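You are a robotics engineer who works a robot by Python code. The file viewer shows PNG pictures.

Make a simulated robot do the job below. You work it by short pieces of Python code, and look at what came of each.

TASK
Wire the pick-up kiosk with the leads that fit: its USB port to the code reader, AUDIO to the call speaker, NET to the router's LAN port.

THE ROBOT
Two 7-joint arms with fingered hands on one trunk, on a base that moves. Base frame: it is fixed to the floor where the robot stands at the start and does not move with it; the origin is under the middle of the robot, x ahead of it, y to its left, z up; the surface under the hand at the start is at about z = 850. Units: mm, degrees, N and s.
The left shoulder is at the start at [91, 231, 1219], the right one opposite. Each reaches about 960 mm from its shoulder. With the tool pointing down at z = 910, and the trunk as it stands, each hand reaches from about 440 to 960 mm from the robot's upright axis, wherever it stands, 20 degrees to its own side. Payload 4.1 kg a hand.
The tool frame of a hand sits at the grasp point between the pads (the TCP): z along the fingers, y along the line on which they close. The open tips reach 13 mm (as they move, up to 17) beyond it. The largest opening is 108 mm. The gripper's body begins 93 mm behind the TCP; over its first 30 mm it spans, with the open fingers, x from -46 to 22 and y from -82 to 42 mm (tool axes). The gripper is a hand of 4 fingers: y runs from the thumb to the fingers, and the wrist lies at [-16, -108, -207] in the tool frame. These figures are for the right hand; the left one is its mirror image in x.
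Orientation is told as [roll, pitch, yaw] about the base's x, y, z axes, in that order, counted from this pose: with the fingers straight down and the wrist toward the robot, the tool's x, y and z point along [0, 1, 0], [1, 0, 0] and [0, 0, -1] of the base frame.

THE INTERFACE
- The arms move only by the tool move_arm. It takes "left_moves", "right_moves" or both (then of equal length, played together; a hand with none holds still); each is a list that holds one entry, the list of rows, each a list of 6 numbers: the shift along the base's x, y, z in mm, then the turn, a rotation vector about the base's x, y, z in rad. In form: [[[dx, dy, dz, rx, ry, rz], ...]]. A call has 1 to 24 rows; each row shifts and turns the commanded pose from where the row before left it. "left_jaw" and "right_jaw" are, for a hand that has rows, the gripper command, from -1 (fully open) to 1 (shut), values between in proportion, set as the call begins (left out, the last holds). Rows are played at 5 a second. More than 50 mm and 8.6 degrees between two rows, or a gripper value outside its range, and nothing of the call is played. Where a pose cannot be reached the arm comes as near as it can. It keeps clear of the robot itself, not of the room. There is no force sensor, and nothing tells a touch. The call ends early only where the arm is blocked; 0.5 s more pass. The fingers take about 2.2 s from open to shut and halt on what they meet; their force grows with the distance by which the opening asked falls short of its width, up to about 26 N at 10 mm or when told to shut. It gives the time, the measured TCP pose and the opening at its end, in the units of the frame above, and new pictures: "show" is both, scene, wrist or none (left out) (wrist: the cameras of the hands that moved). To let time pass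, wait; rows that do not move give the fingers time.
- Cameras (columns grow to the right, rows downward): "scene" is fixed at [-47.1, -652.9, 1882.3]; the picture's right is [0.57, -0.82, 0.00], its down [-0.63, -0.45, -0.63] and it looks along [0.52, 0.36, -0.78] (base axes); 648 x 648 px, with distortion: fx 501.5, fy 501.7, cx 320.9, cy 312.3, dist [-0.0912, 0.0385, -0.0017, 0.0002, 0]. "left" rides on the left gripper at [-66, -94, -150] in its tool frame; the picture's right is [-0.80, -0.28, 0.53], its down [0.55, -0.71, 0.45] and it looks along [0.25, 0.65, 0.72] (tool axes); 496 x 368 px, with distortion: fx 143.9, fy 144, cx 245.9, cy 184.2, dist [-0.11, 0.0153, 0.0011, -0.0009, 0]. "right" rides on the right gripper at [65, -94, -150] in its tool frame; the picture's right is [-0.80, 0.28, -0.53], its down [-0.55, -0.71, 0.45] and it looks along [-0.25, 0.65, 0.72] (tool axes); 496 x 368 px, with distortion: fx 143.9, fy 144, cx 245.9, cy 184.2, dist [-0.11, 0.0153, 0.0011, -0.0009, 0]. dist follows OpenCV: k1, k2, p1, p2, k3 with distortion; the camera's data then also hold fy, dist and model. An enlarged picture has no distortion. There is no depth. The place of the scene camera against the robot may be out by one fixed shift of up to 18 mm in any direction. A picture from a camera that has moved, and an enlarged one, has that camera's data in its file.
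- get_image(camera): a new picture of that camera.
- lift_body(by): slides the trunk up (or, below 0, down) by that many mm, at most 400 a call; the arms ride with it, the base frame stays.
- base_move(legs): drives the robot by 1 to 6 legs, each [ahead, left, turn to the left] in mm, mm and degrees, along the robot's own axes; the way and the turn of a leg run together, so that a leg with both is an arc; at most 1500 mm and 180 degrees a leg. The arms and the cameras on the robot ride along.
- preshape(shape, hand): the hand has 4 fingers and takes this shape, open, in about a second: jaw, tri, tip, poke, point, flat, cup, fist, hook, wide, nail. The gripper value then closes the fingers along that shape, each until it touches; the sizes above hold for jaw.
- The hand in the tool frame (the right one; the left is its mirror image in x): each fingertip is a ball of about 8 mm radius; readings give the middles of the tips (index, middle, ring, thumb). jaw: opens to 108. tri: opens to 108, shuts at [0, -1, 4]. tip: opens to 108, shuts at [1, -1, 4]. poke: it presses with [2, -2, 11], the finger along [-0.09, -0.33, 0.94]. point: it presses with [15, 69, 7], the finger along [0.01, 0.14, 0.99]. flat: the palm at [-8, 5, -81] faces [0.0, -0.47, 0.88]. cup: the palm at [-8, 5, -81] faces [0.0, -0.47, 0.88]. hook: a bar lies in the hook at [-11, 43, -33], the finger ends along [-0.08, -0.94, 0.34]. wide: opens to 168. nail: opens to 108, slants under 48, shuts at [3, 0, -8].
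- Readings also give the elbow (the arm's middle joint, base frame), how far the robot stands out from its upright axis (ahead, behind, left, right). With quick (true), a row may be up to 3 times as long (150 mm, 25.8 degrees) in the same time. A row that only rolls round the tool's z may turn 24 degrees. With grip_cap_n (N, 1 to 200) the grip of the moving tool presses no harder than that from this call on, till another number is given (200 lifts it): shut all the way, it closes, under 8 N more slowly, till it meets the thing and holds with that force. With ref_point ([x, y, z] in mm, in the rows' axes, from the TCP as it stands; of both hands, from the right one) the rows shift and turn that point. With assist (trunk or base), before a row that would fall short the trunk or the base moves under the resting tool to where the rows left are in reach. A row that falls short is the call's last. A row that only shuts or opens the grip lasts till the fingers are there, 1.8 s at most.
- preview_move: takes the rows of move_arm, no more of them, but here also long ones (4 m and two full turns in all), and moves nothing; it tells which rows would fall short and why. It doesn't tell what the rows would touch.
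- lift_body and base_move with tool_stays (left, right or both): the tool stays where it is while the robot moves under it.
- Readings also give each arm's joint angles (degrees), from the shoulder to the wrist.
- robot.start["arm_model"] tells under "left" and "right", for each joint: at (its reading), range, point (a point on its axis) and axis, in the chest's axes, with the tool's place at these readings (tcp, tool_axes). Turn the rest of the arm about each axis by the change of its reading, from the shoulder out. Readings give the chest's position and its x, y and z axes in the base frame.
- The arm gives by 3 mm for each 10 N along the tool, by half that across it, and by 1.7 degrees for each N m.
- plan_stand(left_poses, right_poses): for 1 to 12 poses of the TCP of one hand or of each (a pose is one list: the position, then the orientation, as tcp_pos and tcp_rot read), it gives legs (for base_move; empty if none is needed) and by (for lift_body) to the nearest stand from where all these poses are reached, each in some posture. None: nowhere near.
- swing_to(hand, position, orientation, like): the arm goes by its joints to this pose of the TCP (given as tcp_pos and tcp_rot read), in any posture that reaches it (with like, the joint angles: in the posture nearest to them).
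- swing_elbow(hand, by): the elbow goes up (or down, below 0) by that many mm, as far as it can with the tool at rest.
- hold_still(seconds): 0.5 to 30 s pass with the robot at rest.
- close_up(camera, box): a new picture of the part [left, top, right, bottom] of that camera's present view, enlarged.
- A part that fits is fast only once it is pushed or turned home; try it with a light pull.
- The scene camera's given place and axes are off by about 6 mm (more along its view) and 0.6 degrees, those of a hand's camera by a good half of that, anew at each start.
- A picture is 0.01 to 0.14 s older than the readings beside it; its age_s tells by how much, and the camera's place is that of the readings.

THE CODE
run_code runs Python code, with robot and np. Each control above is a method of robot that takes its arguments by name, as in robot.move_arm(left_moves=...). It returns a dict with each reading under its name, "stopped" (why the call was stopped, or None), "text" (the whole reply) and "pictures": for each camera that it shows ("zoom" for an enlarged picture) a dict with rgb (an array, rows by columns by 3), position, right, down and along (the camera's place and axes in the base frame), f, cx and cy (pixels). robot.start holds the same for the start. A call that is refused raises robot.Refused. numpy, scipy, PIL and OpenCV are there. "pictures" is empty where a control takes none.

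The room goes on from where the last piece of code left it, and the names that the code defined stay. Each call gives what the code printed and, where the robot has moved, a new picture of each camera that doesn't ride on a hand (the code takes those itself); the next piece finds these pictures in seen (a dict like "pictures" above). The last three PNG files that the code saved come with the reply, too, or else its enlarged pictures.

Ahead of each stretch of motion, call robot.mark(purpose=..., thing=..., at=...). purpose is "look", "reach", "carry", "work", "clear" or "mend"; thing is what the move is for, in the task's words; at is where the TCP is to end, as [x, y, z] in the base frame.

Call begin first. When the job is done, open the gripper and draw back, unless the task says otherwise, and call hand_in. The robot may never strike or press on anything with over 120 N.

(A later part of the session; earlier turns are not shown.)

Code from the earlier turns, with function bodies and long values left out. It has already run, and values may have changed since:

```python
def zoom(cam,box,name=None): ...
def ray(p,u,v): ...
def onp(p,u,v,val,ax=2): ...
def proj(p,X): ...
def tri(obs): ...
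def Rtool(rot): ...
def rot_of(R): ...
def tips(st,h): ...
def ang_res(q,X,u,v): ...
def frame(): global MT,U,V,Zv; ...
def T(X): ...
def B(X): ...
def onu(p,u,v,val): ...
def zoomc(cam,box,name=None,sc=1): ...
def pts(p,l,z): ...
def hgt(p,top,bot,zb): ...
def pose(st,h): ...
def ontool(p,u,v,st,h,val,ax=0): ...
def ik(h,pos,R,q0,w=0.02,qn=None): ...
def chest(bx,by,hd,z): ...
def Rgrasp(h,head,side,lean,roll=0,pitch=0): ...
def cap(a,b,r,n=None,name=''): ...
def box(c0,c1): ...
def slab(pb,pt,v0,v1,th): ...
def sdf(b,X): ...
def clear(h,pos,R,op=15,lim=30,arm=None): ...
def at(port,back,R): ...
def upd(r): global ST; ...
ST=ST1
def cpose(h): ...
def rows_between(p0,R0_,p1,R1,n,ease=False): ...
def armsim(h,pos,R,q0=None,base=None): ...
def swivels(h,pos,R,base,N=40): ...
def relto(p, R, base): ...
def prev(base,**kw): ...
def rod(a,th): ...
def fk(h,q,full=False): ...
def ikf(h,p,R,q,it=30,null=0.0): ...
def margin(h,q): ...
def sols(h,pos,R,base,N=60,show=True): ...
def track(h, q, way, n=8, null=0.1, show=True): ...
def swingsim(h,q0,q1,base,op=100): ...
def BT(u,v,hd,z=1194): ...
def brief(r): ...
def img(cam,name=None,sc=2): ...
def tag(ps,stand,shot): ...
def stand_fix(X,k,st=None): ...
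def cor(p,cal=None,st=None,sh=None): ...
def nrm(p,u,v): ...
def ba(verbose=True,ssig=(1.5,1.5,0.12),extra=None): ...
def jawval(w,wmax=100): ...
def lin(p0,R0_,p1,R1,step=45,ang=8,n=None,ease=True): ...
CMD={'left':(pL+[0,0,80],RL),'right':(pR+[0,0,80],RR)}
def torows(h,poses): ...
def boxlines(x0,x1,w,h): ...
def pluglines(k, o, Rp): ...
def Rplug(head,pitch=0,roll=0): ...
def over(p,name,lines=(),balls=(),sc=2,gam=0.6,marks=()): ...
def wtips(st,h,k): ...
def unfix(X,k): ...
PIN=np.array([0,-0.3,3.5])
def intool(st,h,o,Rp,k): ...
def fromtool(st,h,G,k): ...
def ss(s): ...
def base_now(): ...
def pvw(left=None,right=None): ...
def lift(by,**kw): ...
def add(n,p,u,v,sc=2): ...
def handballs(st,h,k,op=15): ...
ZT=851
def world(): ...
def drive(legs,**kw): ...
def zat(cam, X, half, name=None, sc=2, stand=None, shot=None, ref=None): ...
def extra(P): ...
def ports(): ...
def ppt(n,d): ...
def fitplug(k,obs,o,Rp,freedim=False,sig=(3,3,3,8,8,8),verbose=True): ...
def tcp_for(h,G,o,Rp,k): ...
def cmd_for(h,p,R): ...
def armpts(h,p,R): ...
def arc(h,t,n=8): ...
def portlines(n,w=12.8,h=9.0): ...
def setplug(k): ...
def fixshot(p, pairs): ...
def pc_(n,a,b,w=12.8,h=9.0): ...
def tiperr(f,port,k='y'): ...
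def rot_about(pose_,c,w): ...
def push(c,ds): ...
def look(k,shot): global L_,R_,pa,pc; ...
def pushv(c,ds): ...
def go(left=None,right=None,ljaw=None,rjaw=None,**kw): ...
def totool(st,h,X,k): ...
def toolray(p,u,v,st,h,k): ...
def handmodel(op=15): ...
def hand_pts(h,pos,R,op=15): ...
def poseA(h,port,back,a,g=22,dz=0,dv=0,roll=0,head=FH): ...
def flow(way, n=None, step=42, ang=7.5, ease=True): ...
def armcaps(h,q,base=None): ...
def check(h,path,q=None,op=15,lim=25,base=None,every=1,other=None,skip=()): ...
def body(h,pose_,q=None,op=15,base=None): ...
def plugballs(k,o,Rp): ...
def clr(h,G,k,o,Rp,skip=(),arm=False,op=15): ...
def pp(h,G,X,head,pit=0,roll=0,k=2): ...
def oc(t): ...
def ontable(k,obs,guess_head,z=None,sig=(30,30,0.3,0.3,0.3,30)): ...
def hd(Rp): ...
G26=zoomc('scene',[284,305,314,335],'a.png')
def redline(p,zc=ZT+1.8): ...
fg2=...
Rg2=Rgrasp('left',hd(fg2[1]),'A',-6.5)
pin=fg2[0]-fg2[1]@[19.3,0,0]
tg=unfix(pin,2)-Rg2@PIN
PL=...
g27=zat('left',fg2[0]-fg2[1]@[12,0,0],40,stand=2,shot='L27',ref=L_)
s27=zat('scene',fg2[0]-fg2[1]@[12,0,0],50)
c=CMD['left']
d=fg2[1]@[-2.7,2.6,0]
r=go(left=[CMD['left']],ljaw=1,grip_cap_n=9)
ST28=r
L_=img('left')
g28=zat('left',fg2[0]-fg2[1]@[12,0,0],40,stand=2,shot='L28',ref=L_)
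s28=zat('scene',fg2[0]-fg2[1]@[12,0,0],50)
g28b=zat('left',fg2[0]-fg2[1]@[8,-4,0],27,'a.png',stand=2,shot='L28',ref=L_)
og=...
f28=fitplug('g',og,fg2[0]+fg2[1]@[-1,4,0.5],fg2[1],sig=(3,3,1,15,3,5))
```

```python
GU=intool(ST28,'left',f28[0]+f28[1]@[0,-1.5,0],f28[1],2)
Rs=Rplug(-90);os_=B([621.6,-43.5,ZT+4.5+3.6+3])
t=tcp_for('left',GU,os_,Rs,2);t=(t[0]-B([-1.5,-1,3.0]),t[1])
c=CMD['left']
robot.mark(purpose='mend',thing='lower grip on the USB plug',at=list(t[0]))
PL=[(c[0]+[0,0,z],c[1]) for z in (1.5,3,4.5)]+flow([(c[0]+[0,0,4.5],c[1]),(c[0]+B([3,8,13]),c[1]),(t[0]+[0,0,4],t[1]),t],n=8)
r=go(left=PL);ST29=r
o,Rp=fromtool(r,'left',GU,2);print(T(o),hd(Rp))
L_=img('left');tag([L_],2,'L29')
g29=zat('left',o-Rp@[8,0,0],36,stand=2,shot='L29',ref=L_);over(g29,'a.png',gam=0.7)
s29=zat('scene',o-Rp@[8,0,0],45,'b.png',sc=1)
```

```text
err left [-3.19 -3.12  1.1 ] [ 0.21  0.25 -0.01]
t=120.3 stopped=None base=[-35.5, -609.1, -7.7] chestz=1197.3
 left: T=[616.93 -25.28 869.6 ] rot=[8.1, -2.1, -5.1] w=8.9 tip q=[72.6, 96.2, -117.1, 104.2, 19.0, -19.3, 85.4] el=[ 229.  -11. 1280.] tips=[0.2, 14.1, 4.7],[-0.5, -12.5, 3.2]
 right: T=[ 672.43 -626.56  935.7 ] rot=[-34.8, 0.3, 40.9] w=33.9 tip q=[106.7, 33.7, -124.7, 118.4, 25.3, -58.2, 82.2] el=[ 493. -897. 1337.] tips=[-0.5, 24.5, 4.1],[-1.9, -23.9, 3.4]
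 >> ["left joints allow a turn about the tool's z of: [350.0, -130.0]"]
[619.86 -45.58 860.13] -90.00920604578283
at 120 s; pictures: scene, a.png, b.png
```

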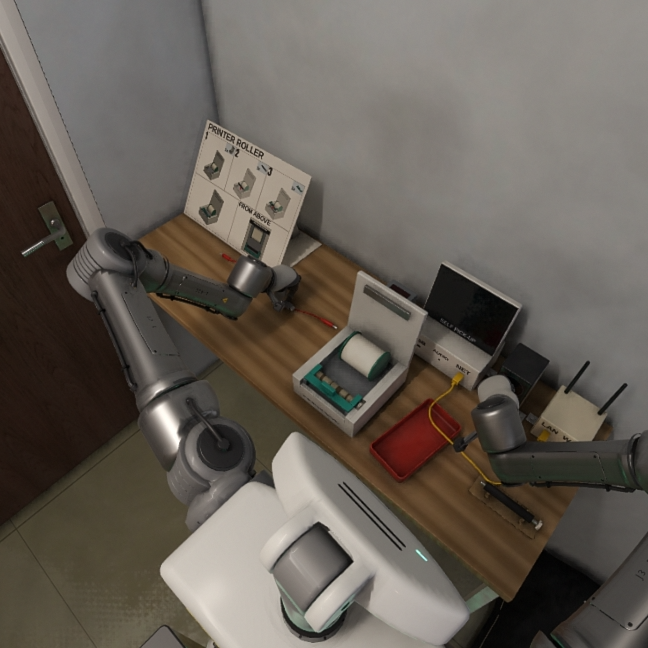

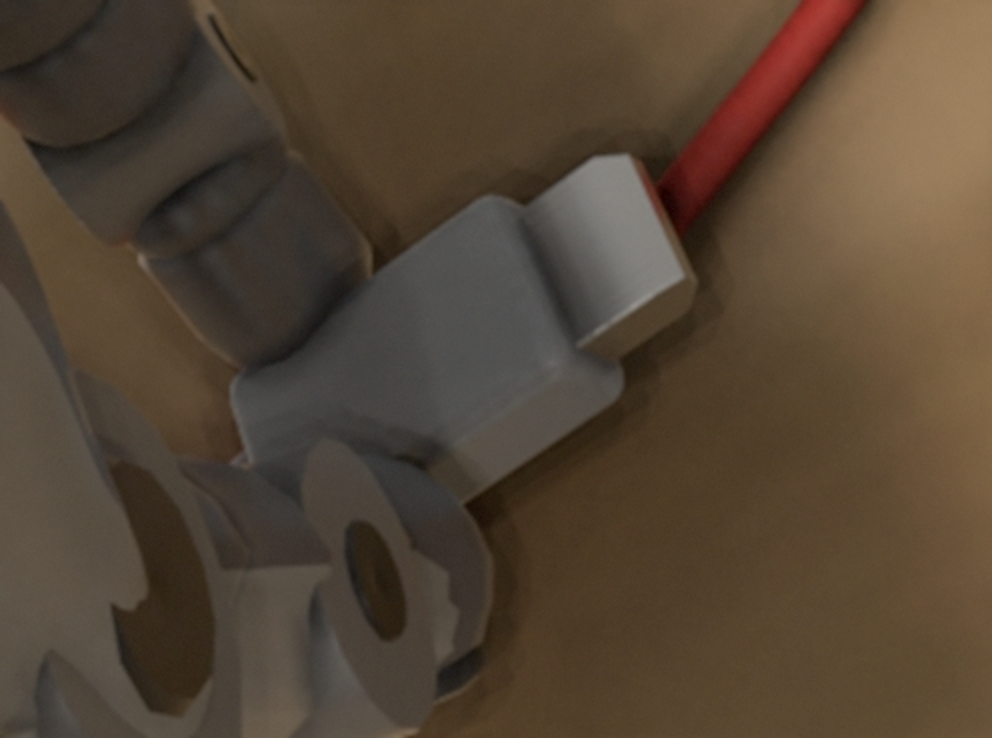

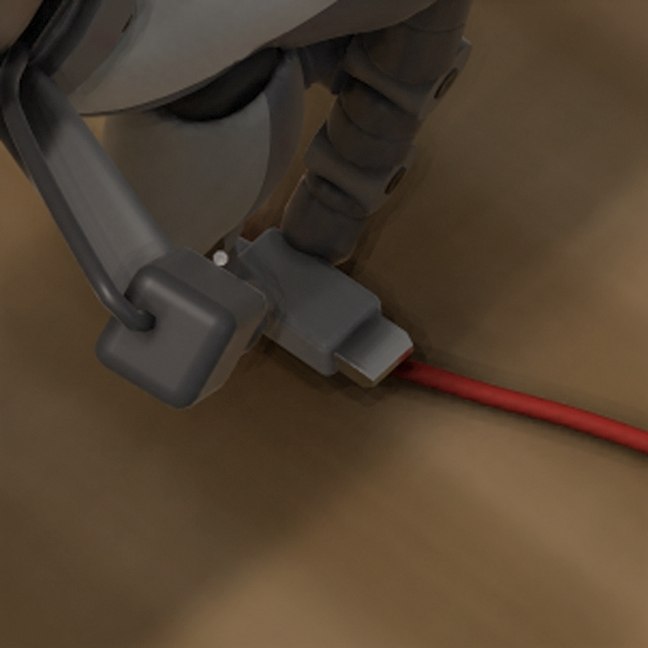

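```python
ogs=[(s29,'f+t',379,301),(s29,'f-t',327,346),(s29,'f-b',330,372),(s29,'r+t',273,230),(s29,'c+t',406,335),(s29,'c-t',363,371)]
ogl=[(g29,'f+t',494,198),(g29,'f-t',556,366),(g29,'f-b',620,388),(g29,'r+t',235,380),(g29,'c+t',593,157),(g29,'c-t',665,292),(g29,'c-b',688,312)]
fs=fitplug('g',ogs,o,Rp,sig=(4,4,0.5,4,3,5));fl=fitplug('g',ogl,o,Rp,sig=(4,4,0.5,4,3,5))
for p,l,sc in ((s29,[(425,374),(520,402),(620,432)],1),(g29,[(688,188),(750,107),(825,12)],2)):
    print([T(onp(cor(p),u/sc,v/sc,ZT+1.8)) for u,v in l])
for f in (fs,fl): print('pinch at',T(f[0]-f[1]@[19.3,0,0]))
```

```text
plug at [621.2  -44.24 860.14] roll,pitch(up),head [ -0.32   0.82 -88.98] delta [-1.35  1.33  0.   -0.04 -1.    1.03] dims [27.41 15.29  8.93  8.21 11.78  4.48 10.  ] 
 res [0.1 0.4 0.7 0.1 0.5 0.4]
plug at [621.75 -44.73 860.03] roll,pitch(up),head [  2.75   1.02 -90.73] delta [-0.86  1.89 -0.1   3.01 -1.21 -0.7 ] dims [27.41 15.29  8.93  8.21 11.78  4.48 10.  ] 
 res [0.2 0.1 0.3 0.1 0.7 0.4 0.5]
[array([627.99, -55.26, 852.8 ]), array([634.85, -72.77, 852.8 ]), array([641.94, -91.16, 852.8 ])]
[array([627.65, -53.99, 852.8 ]), array([630.44, -61.02, 852.8 ]), array([633.56, -69.35, 852.8 ])]
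pinch at [620.85 -24.94 859.86]
pinch at [622.   -25.43 859.68]
at 120 s; pictures: none, as the robot has not moved
```

```python
c=CMD['left']
r=go(left=[(c[0]-[0,0,z],c[1]) for z in (1.2,1.8,3,4.2,5.4,6.6,7.6,8.0,8.0)],ljaw=1,grip_cap_n=2);ST30=r
print(T(wtips(r,'left',2)[[0,3]]))
L_=img('left');tag([L_],2,'L30')
g30=zat('left',o-Rp@[8,0,0],36,stand=2,shot='L30',ref=L_);over(g30,'a.png',gam=0.7)
s30=zat('scene',o-Rp@[8,0,0],45,'b.png',sc=1)
```

```text
err left [-1.46 -1.59  3.8 ] [0.31 0.24 0.1 ]
t=122.3 stopped=None base=[-35.6, -609.1, -7.7] chestz=1197.9
 left: T=[618.65 -23.75 864.3 ] rot=[8.2, -2.1, -5.0] w=8.8 tip q=[71.1, 95.5, -116.2, 103.3, 17.9, -19.1, 86.6] el=[ 232.   -7. 1275.] tips=[-1.0, 13.1, 5.3],[-0.6, -13.8, 3.5]
 right: T=[ 671.66 -626.86  936.1 ] rot=[-34.8, 0.2, 40.9] w=33.9 tip q=[106.7, 33.6, -124.7, 118.3, 25.3, -58.2, 82.2] el=[ 492. -897. 1336.] tips=[-0.5, 24.5, 4.1],[-1.9, -23.9, 3.4]
 >> ["left joints allow a turn about the tool's z of: [350.0, -130.0]"]
[[633.47 -24.85 859.4 ]
 [606.53 -25.7  860.25]]
at 122 s; pictures: scene, a.png, b.png
```

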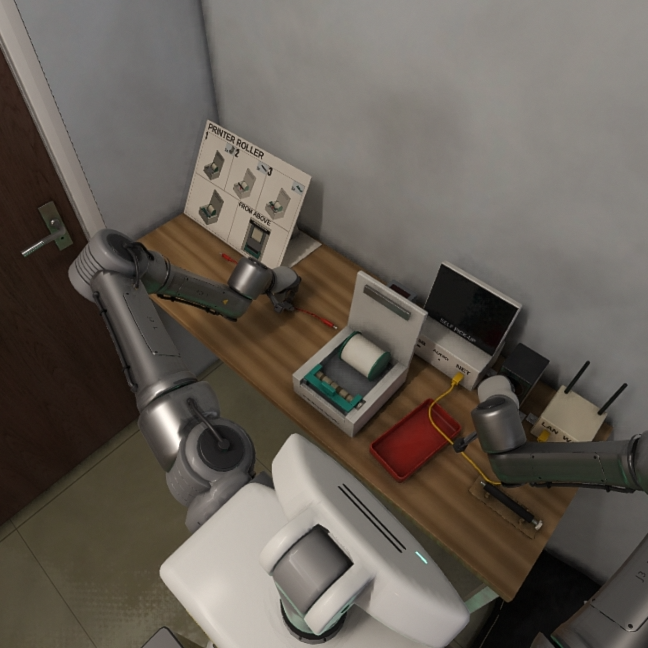

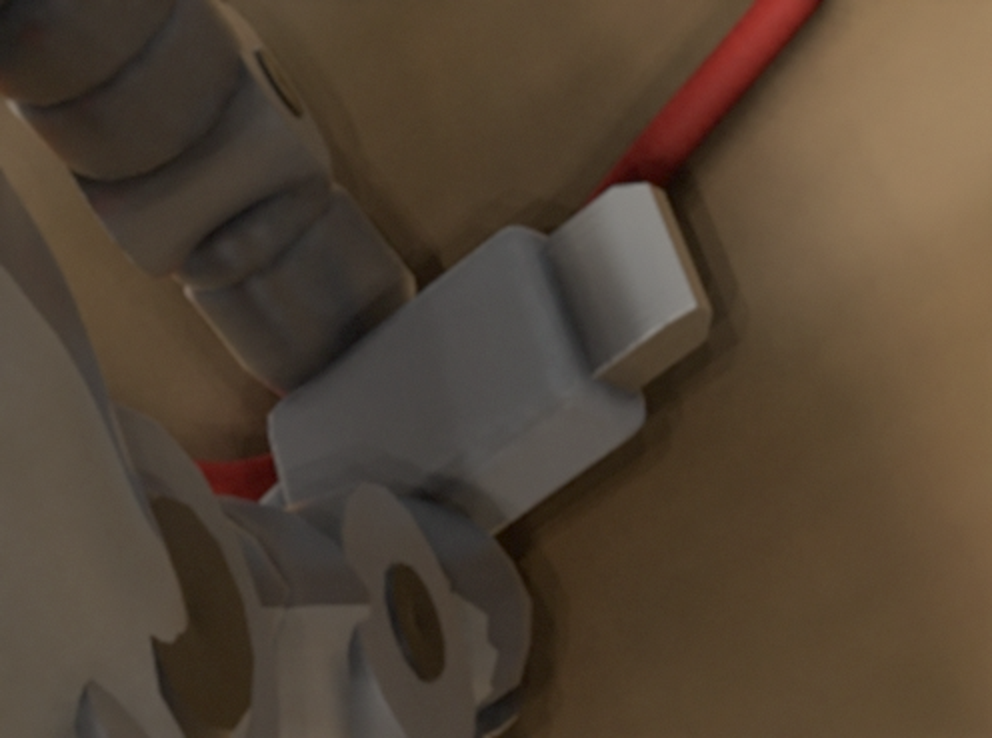

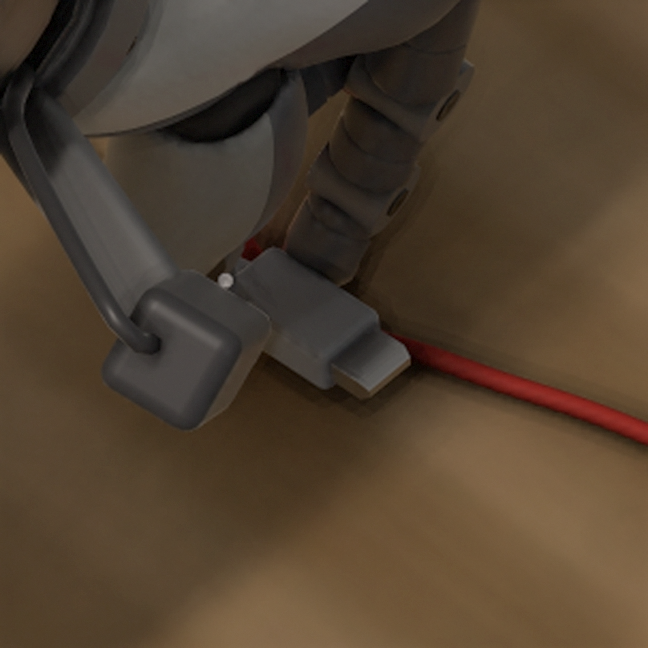

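```python
ogl=[(g30,'f+t',520,228),(g30,'f-t',578,395),(g30,'f-b',642,418),(g30,'r+t',271,418),(g30,'c+t',611,186),(g30,'c-t',680,320),(g30,'c-b',704,341)]
ogs=[(s30,'f+t',378,313),(s30,'f-t',325,358),(s30,'f-b',327,386),(s30,'r+t',273,250),(s30,'c+t',403,345),(s30,'c-t',359,381)]
f30=fitplug('g',ogl+ogs,o-[0,0,3],Rp,sig=(4,4,1.5,6,6,5))
print((wtips(ST30,'left',2)[[0,3]]-f30[0])@f30[1])
GU=intool(ST30,'left',*f30[:2],2)
Cx=B([645,10.7,ZT]);Rx=Rgrasp('left',-52,'A',-13.1);dx=Rplug(-52)[:,0]
# plug point 24.8 behind the front, on its underside, 6 mm over the table
under=GU[0]+GU[1]@[-24.8,0,-4.5]
tx=unfix(Cx+[0,0,3.6+3.5],2)-Rx@under
c=CMD['left'];t=(tx-B([-2,-2,1.5]),Rx)
PL=[(c[0]+[0,0,z],c[1]) for z in (4,8)]+flow([(c[0]+[0,0,8],c[1]),((c[0]+t[0])/2+[0,0,11],Rgrasp('left',-70,'A',-11)),t],n=8)
check('left',PL,every=3,lim=30,skip=('table',))
r=go(left=PL,ljaw=1,grip_cap_n=9);ST31=r
o,Rp=fromtool(r,'left',GU,2);print(T(o),hd(Rp))
L_=img('left');tag([L_],2,'L31')
g31=zat('left',o-Rp@[12,0,0],45,stand=2,shot='L31',ref=L_);over(g31,'a.png',pluglines('g',o,Rp),gam=0.7)
s31=zat('scene',o-Rp@[12,0,0],60);over(s31,'b.png',pluglines('g',o,Rp),sc=1.3,gam=0.7)
```

```text
plug at [620.68 -44.11 857.  ] roll,pitch(up),head [  0.81   4.19 -90.05] delta [-1.48  0.82 -0.13  1.08 -4.37 -0.02] dims [27.41 15.29  8.93  8.21 11.78  4.48 10.  ] 
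 res [0.5 0.3 0.2 0.2 0.7 0.5 0.8 0.4 0.6 0.2 0.8 0.5 0.5]
[[-19.04  12.83   3.61]
 [-18.11 -14.1    4.78]]
0 [620. -22. 865.] q [  66.   95. -109.  103.   22.  -20.   82.] e 0.0 []
3 [626. -16. 873.] q [ 61.  94. -99. 105.  32. -31.  76.] e 0.0 []
6 [639.  -2. 876.] q [ 59.  90. -92. 103.  40. -48.  81.] e 0.0 []
9 [649.   9. 870.] q [ 58.  85. -88.  99.  43. -59.  86.] e 0.0 ['sign:mid=28']
 err left [-3.1  -0.85  1.99] [-0.19  0.12 -0.2 ]
t=124.7 stopped=None base=[-35.5, -609.2, -7.7] chestz=1197.0
 left: T=[646.1    7.94 871.7 ] rot=[13.0, 0.2, 30.6] w=7.5 tip q=[81.9, 85.4, -121.4, 100.6, 43.9, -49.7, 96.4] el=[ 300.  -36. 1278.] tips=[-1.0, 13.1, 5.3],[1.0, -11.3, 3.4]
 right: T=[ 672.53 -626.55  935.8 ] rot=[-34.8, 0.3, 40.9] w=33.9 tip q=[106.8, 33.8, -124.6, 118.6, 25.4, -58.3, 82.2] el=[ 495. -898. 1334.] tips=[-0.5, 24.5, 4.1],[-1.9, -23.9, 3.4]
 >> ["left joints allow a turn about the tool's z of: [40.0, -120.0]"]
[658.5   -8.28 862.85] -54.287454416501475
at 125 s; pictures: scene, a.png, b.png
```

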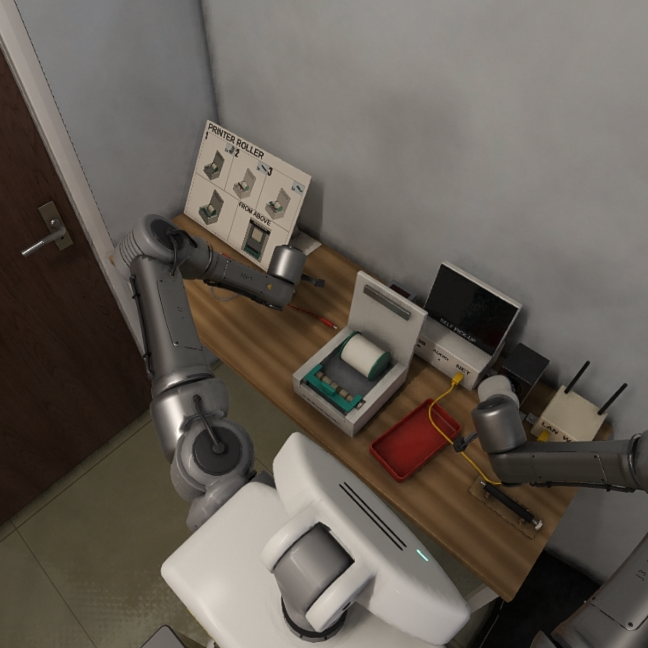

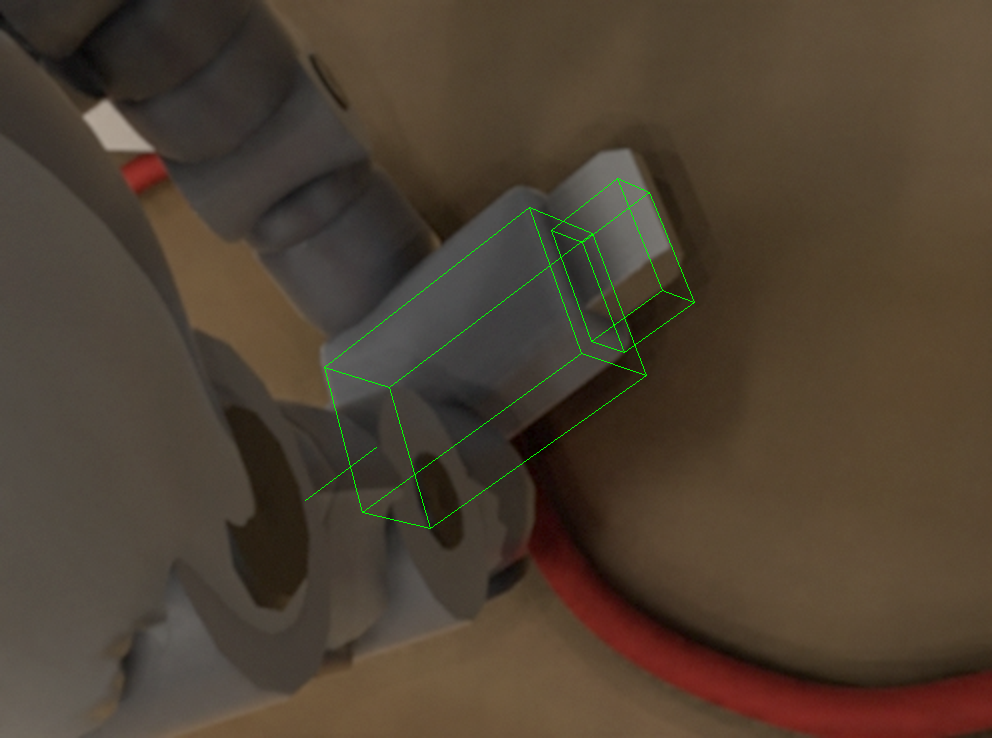

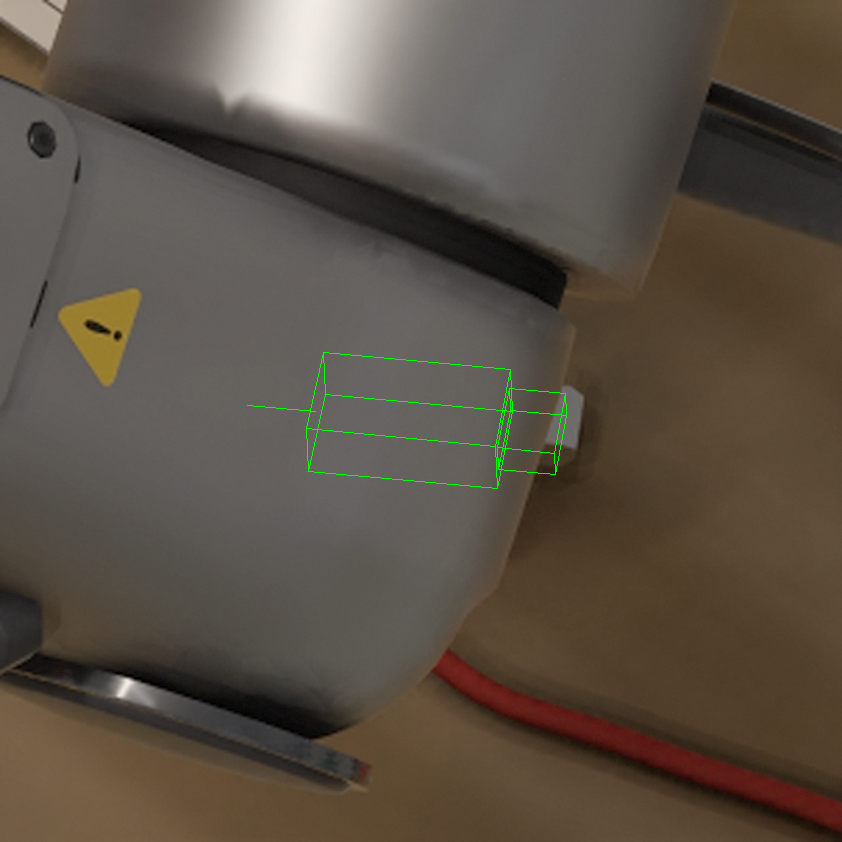

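```python
ogl=[(g31,'f+t',520,188),(g31,'f-t',568,327),(g31,'f-b',624,345),(g31,'r+t',323,350),(g31,'c+t',598,153),(g31,'c-t',652,263),(g31,'c-b',674,280)]
f31=fitplug('g',ogl,o,Rp,sig=(3,3,0.8,5,4,5))
cab=np.array([onp(cor(g31),u/2,v/2,ZT+1.8) for u,v in ((140,176),(532,450),(563,552),(640,645),(760,700),(900,712))])
print(T(cab));Rh=Rplug(hd(f31[1]));print('cable in plug frame',(cab-f31[0])@Rh)
print('tips',(wtips(ST31,'left',2)[[0,3]]-f31[0])@Rh)
old=B(np.array([[655.3,20,853],[644.5,10,853],[631.8,0,853],[624.4,-10,853],[662,30,853],[666.2,40,853]]).T).T;print('old cable',(old-f31[0])@Rh)
```

```text
plug at [660.67  -6.34 862.9 ] roll,pitch(up),head [ -0.8   -0.08 -53.87] delta [-0.31  2.89  0.13  0.86 -0.45  0.41] dims [27.41 15.29  8.93  8.21 11.78  4.48 10.  ] 
 res [0.5 0.1 0.1 0.1 0.4 0.4 0.7]
[[670.25  71.72 852.8 ]
 [644.86   3.91 852.8 ]
 [636.29  -1.65 852.8 ]
 [629.8  -11.72 852.8 ]
 [627.57 -24.62 852.8 ]
 [629.01 -37.54 852.8 ]]
cable in plug frame [[-57.39  53.77 -10.1 ]
 [-17.59  -6.73 -10.1 ]
 [-18.16 -16.93 -10.1 ]
 [-13.85 -28.11 -10.1 ]
 [ -4.75 -37.51 -10.1 ]
 [  6.53 -43.96 -10.1 ]]
tips [[-18.62  10.17   3.36]
 [-19.48 -14.25   5.75]]
old cable [[-24.44  11.19  -9.9 ]
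 [-22.73  -3.43  -9.9 ]
 [-22.14 -19.58  -9.9 ]
 [-18.43 -31.45  -9.9 ]
 [-28.56  22.5   -9.9 ]
 [-34.16  31.79  -9.9 ]]
at 125 s; pictures: none, as the robot has not moved
```

```python
c=CMD['left'];dx=Rh[:,0]
r=go(left=[(c[0]+dx*a+Rh[:,1]*b-[0,0,z],c[1]) for a,b,z in ((3,-0.7,0.3),(6,-1.5,1.2),(7,-2,2.5),(7,-2,3.3))]);ST32=r
GU=intool(ST31,'left',*f31[:2],2);o,Rp=fromtool(r,'left',GU,2);print(T(o),'cable in plug frame',((cab-o)@Rh)[1:3])
L_=img('left');tag([L_],2,'L32')
g32=zat('left',o-Rp@[12,0,0],45,stand=2,shot='L32',ref=L_);over(g32,'a.png',pluglines('g',o,Rp),gam=0.6,marks=cab)
```

```text
err left [-1.58 -1.98  0.39] [-0.14  0.04 -0.4 ]
t=125.8 stopped=None base=[-35.5, -609.1, -7.7] chestz=1197.0
 left: T=[650.13  -0.02 866.8 ] rot=[13.0, 0.1, 30.4] w=7.5 tip q=[81.5, 84.3, -121.0, 100.5, 43.6, -50.4, 97.2] el=[ 307.  -37. 1276.] tips=[-1.0, 13.1, 5.3],[1.0, -11.3, 3.4]
 right: T=[ 672.33 -626.58  935.7 ] rot=[-34.8, 0.3, 40.9] w=33.9 tip q=[106.8, 33.8, -124.6, 118.6, 25.3, -58.3, 82.2] el=[ 495. -898. 1334.] tips=[-0.5, 24.5, 4.1],[-1.9, -23.9, 3.4]
 >> ["left joints allow a turn about the tool's z of: [40.0, -120.0]"]
[664.65 -14.34 858.01] cable in plug frame [[-26.4   -5.22  -5.21]
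 [-26.97 -15.43  -5.21]]
at 126 s; pictures: scene, a.png
```

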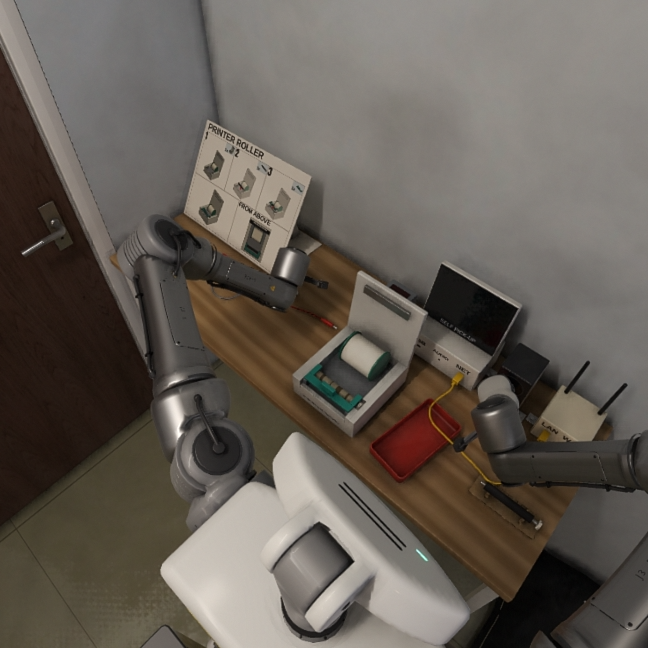

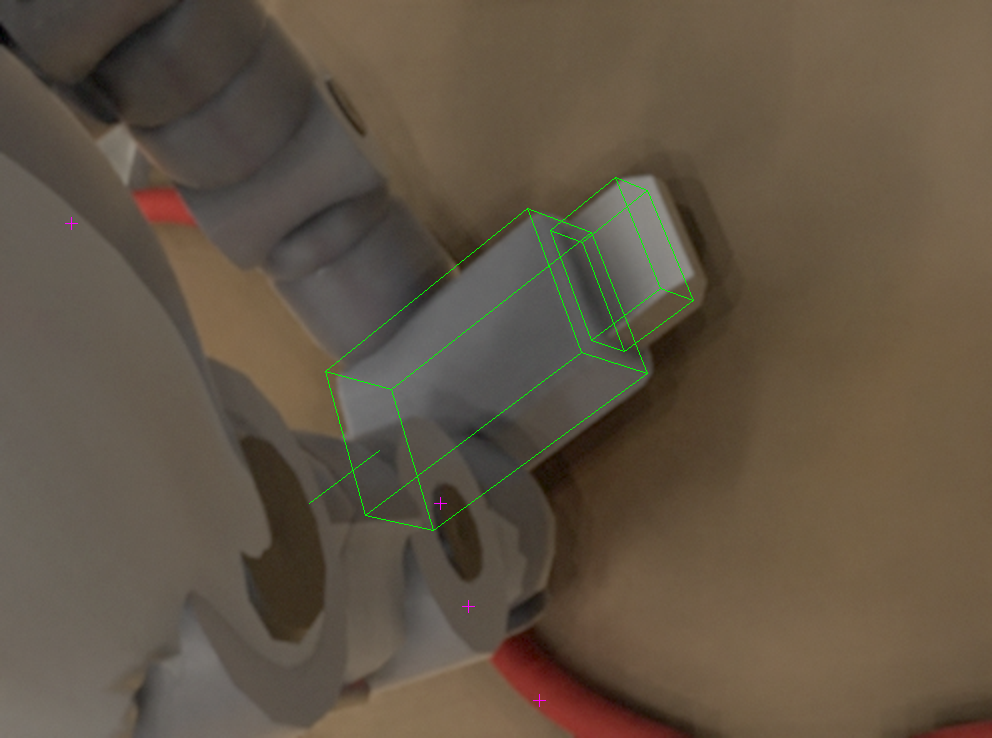

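```python
c=CMD['left']
r=go(left=[(c[0]+dx*a+[0,0,z],c[1]) for a,z in ((0,2.0),(-2.8,2.2),(-2.8,1.2))])
o,Rp=fromtool(r,'left',GU,2);print(T(o),'cable in plug frame',((cab-o)@Rh)[1:3])
r=go(left=[CMD['left']],ljaw=jawval(22,108));ST33=r
L_=img('left');tag([L_],2,'L33')
g33=zat('left',o-Rp@[12,0,0],45,stand=2,shot='L33',ref=L_);over(g33,'a.png',gam=0.6,marks=cab)
s33=zat('scene',o-Rp@[12,0,0],50,'b.png',sc=1)
```

```text
err left [-2.61 -1.35  0.99] [-0.14  0.04 -0.4 ]
t=126.5 stopped=None base=[-35.5, -609.2, -7.7] chestz=1197.0
 left: T=[647.45   2.87 868.6 ] rot=[13.0, 0.1, 30.4] w=7.5 tip q=[81.5, 84.9, -120.9, 100.7, 43.5, -50.3, 96.9] el=[ 300.  -39. 1276.] tips=[-1.0, 13.1, 5.3],[1.0, -11.3, 3.4]
 right: T=[ 672.33 -626.58  935.7 ] rot=[-34.8, 0.3, 40.9] w=33.9 tip q=[106.8, 33.8, -124.7, 118.6, 25.3, -58.3, 82.2] el=[ 495. -898. 1334.] tips=[-0.5, 24.5, 4.1],[-1.9, -23.9, 3.4]
 >> ["left joints allow a turn about the tool's z of: [40.0, -130.0]"]
[661.97 -11.45 859.81] cable in plug frame [[-22.49  -4.77  -7.01]
 [-23.05 -14.97  -7.01]]
 err left [-2.6  -1.45  0.99] [-0.14  0.04 -0.4 ]
t=128.0 stopped=None base=[-35.5, -609.1, -7.7] chestz=1197.1
 left: T=[647.46   2.77 868.6 ] rot=[13.0, 0.1, 30.4] w=22.1 tip q=[81.5, 84.9, -120.9, 100.7, 43.6, -50.3, 96.9] el=[ 300.  -39. 1276.] tips=[-1.0, 18.2, 4.2],[1.2, -20.1, 2.6]
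 right: T=[ 672.33 -626.58  935.7 ] rot=[-34.8, 0.3, 40.9] w=33.9 tip q=[106.8, 33.8, -124.7, 118.6, 25.3, -58.2, 82.2] el=[ 495. -898. 1334.] tips=[-0.5, 24.5, 4.1],[-1.9, -23.9, 3.4]
 >> ["left joints allow a turn about the tool's z of: [40.0, -130.0]"]
at 128 s; pictures: scene, a.png, b.png
```

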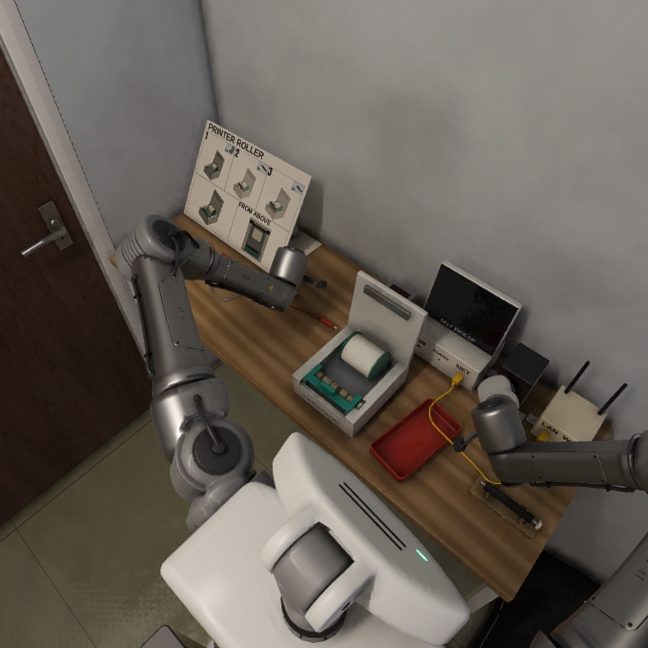

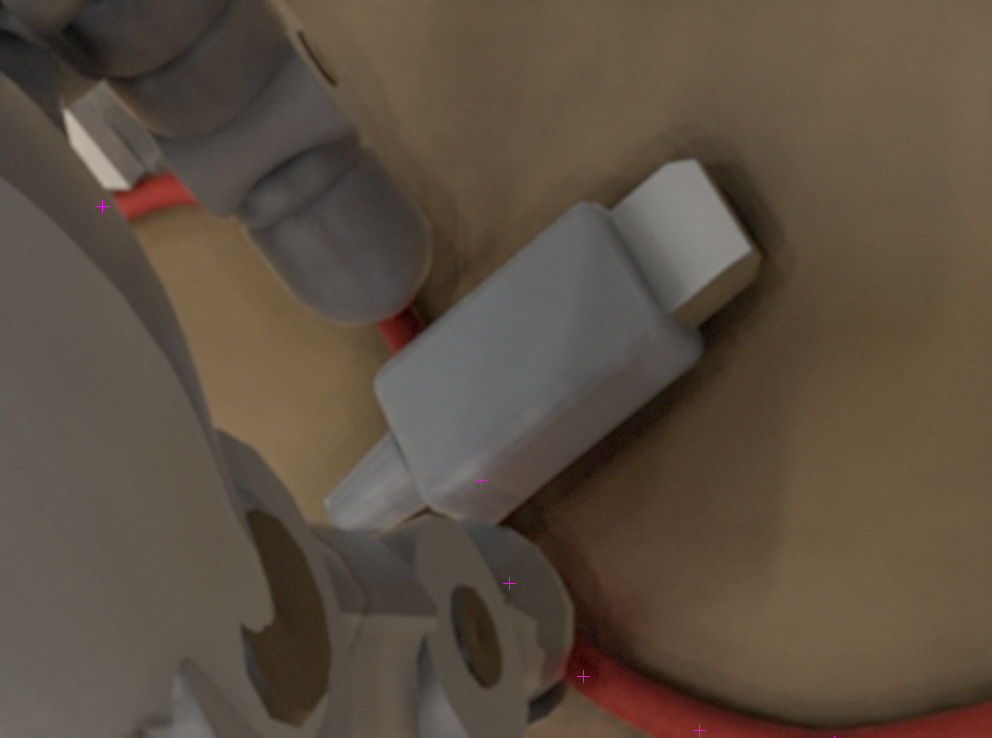

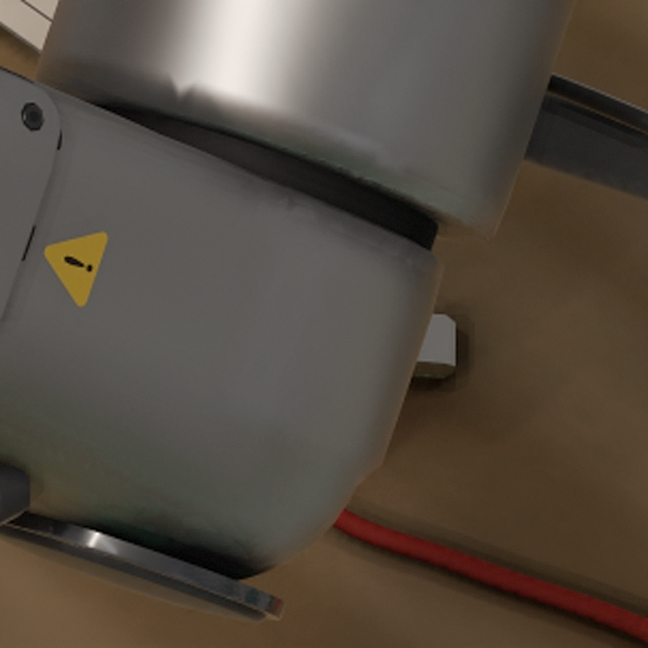

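```python
ogl=[(g33,'f+t',586,205),(g33,'f-t',655,325),(g33,'f-b',702,348),(g33,'r+t',376,382),(g33,'r-t',432,500),(g33,'c+t',670,162),(g33,'c-t',738,262),(g33,'c-b',752,275),(g33,'rel',346,520)]
f33=fitplug('g',ogl,B([665,-15,855.4]),Rplug(-50,-8),sig=(5,5,0.3,4,8,6))
Rh=Rplug(hd(f33[1]))
cab2=np.array([onp(cor(g33),u/2,v/2,ZT+1.8) for u,v in ((399,322),(411,338),(585,668),(640,708))])
print('cable',(cab2-f33[0])@Rh,(cab-f33[0])@Rh)
print('tips',(wtips(ST33,'left',2)[[0,3]]-f33[0])@Rh)
over(g33,'a.png',pluglines('g',*f33[:2]),[(x,8) for x in wtips(ST33,'left',2)[[0,3]]])
```

```text
plug at [664.49 -14.25 855.45] roll,pitch(up),head [  0.87  -7.42 -47.06] delta [-0.9   0.09 -0.08  0.47 -0.55  2.91] dims [27.41 15.29  8.93  8.21 11.78  4.48 10.  ] 
 res [0.1 0.1 0.3 0.2 0.8 0.4 0.4 0.7 0.1]
cable [[-27.6   18.21  -2.65]
 [-27.1   15.7   -2.65]
 [-24.97 -23.27  -2.65]
 [-21.7  -29.31  -2.65]] [[-59.01  62.78  -2.65]
 [-26.66  -2.    -2.65]
 [-28.43 -12.07  -2.65]
 [-25.48 -23.68  -2.65]
 [-17.56 -34.09  -2.65]
 [ -7.12 -41.84  -2.65]]
tips [[-20.2   17.42   8.8 ]
 [-25.61 -20.53  10.93]]
at 128 s; pictures: a.png
```

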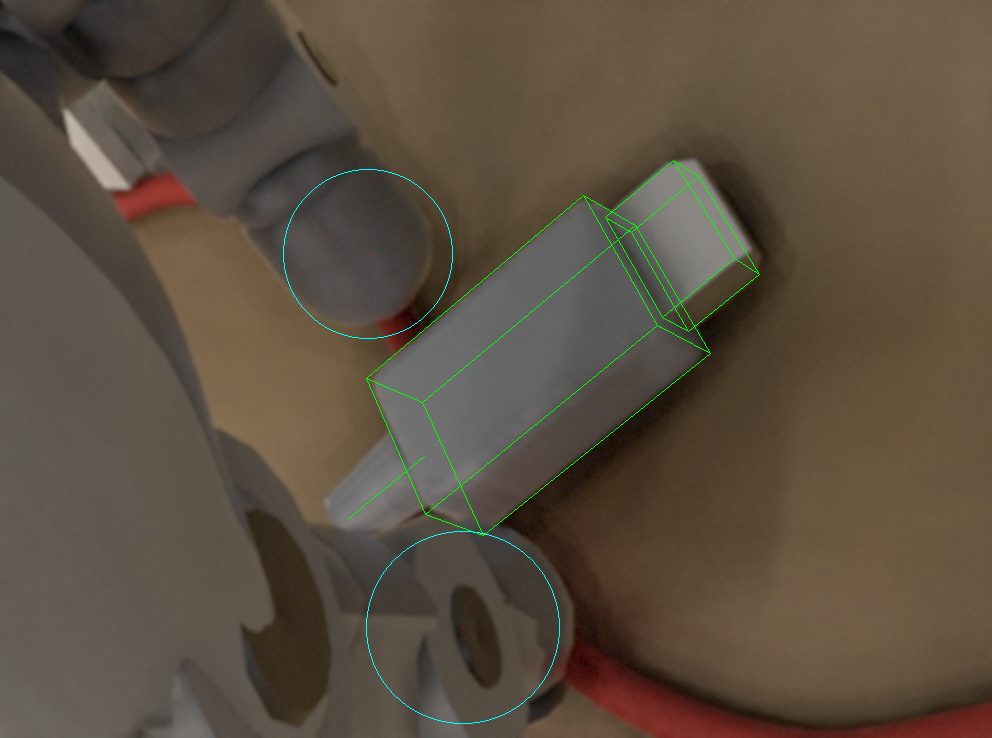

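```python
c=CMD['left'];pinc=c[0]+c[1]@PIN
Rn=Rgrasp('left',hd(f33[1])+0.4,'A',-12.4,roll=3)
print(T(Rn[:,1]),'(y tool; thumb is at -y)')
tt=pinc+Rh@[4.8,1.3,-6.2]-Rn@PIN
PL=flow([c,(pinc+Rh@[4.2,1.1,-2]-Rn@PIN,Rn),(tt,Rn)],n=5)+[(tt,Rn)]
r=go(left=PL)
print('tips',(wtips(r,'left',2)[[0,3]]-f33[0])@Rh)
L_=img('left');tag([L_],2,'L34')
g34=zat('left',f33[0]-Rh@[12,0,0],45,stand=2,shot='L34',ref=L_);over(g34,'a.png',pluglines('g',*f33[:2]),[(x,8) for x in wtips(r,'left',2)[[0,3]]])
```

```text
[0.73 0.69 0.05] (y tool; thumb is at -y)
 err left [-1.78 -0.29  2.67] [-0.04  0.22 -0.03]
t=129.5 stopped=None base=[-35.6, -609.1, -7.7] chestz=1197.5
 left: T=[652.38   1.28 864.1 ] rot=[12.5, -2.8, 36.1] w=22.0 tip q=[80.0, 83.0, -119.7, 100.3, 41.8, -54.7, 104.2] el=[ 312.  -41. 1272.] tips=[-1.0, 18.2, 4.2],[1.2, -20.1, 2.6]
 right: T=[ 671.94 -626.63  936.  ] rot=[-34.8, 0.2, 40.9] w=33.9 tip q=[106.8, 33.7, -124.7, 118.5, 25.4, -58.2, 82.2] el=[ 492. -897. 1338.] tips=[-0.5, 24.5, 4.1],[-1.9, -23.9, 3.4]
 >> ["left joints allow a turn about the tool's z of: [50.0, -120.0]"]
tips [[-17.51  20.29   5.23]
 [-19.14 -18.08   5.4 ]]
at 130 s; pictures: scene, a.png
```

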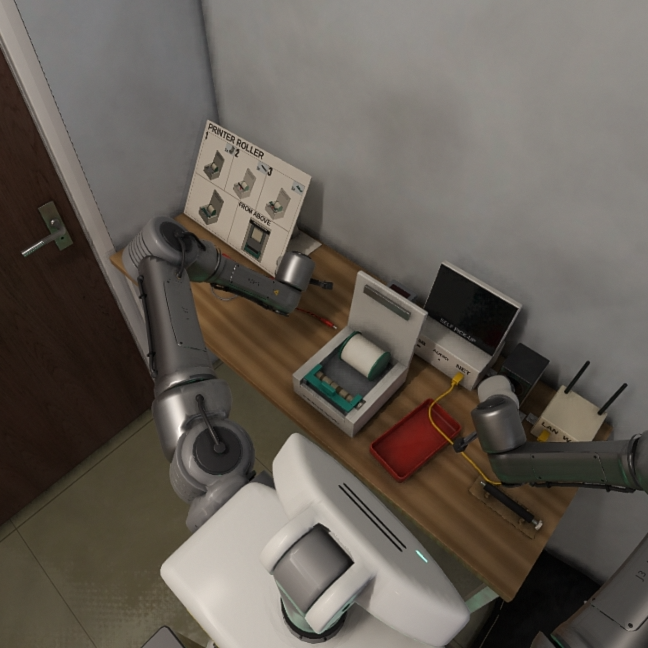

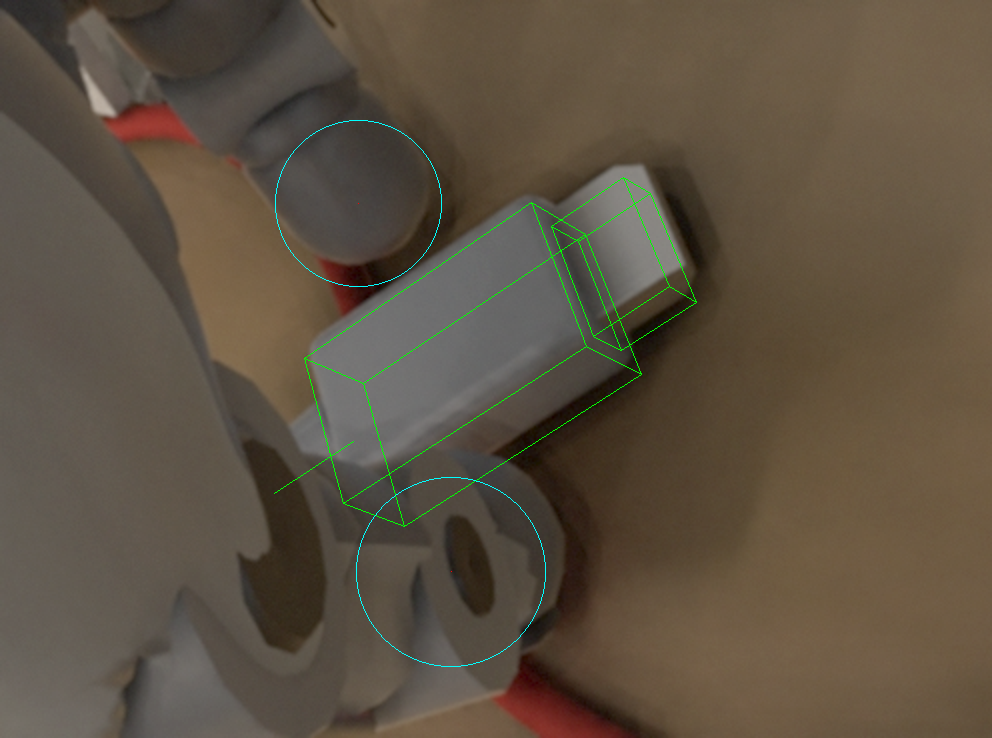

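```python
import inspect
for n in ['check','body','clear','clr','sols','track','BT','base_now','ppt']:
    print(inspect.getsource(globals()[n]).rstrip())
look(2,'35')
over(L_,'a.png',lines=pluglines('g',f33[0],f33[1]),balls=[(x,8) for x in wtips(ST,'left',2)],sc=2)
z=zat('left',f33[0]+f33[1]@[-14,0,0],45,'b.png',stand=2,shot='L35')
s=img('scene','c.png',2)
brief(ST)
```

```text
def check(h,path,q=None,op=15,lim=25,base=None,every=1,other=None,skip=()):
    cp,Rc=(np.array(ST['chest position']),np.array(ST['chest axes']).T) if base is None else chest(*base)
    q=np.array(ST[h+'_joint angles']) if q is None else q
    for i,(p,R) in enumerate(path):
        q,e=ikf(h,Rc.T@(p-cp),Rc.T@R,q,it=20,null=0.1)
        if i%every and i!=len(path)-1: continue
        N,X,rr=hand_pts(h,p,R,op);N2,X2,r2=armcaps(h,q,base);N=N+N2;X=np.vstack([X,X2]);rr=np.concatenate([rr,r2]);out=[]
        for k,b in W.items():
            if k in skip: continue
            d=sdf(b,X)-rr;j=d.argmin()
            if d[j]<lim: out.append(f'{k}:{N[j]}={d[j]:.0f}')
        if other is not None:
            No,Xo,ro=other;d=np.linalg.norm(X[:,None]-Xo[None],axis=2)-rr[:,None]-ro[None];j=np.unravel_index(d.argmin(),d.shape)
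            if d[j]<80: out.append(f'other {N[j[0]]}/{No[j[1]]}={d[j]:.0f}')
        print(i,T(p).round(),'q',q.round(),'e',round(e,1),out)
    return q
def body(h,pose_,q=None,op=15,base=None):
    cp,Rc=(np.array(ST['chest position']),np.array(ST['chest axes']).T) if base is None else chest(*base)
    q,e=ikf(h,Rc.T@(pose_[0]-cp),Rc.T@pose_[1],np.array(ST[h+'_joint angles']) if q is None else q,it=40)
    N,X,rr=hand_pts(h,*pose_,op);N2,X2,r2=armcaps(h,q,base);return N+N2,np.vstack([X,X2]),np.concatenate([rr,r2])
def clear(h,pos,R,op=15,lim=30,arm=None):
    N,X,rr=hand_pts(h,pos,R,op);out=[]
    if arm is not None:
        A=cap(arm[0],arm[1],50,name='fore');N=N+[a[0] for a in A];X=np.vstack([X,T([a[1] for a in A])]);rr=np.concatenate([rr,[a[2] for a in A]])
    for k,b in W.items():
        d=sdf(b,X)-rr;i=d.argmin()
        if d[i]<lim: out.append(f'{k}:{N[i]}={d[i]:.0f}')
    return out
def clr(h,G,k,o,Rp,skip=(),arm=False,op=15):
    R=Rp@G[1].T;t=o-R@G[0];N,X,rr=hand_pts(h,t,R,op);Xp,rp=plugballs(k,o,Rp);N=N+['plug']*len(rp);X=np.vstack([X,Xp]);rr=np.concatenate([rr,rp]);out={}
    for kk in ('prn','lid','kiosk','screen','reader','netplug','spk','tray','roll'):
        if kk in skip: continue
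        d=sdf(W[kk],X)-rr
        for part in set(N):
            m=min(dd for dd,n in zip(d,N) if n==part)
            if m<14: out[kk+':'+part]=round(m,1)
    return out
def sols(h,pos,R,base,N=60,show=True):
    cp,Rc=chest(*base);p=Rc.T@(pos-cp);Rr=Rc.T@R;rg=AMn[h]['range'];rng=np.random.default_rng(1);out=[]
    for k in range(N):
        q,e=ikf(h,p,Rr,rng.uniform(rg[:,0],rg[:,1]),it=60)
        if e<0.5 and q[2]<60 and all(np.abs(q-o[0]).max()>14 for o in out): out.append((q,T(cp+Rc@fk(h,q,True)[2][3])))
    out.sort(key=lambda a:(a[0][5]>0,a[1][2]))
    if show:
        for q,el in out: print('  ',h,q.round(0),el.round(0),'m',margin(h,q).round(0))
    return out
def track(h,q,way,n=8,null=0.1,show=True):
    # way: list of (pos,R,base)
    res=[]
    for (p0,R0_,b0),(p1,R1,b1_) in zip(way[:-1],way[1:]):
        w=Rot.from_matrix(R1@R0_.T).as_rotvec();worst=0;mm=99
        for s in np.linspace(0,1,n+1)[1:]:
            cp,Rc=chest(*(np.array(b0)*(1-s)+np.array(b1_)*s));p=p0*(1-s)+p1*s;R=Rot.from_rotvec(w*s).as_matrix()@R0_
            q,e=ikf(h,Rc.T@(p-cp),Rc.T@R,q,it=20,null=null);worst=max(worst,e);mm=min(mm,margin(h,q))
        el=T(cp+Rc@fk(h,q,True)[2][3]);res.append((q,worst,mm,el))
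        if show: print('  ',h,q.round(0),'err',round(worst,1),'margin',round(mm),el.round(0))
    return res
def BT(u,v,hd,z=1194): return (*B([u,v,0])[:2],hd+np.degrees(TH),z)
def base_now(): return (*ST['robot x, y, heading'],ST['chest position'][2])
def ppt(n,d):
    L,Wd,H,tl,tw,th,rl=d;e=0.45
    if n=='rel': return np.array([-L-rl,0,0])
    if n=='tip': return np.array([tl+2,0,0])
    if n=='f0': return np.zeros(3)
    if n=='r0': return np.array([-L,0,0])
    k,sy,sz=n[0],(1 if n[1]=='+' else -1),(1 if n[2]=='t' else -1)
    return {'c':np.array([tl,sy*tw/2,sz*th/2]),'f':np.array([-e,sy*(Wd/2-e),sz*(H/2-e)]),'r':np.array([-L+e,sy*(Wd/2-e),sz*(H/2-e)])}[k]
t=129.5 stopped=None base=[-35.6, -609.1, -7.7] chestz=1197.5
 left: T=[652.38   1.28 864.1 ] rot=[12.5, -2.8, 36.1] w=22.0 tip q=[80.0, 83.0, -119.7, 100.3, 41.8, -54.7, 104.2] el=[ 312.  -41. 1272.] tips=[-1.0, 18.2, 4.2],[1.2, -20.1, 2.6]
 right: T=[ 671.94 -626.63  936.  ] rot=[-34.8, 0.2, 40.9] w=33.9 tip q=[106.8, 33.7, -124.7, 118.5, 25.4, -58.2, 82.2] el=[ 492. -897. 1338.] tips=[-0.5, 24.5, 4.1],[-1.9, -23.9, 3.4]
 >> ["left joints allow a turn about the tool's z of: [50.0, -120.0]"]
at 130 s; pictures: a.png, b.png, c.png
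```

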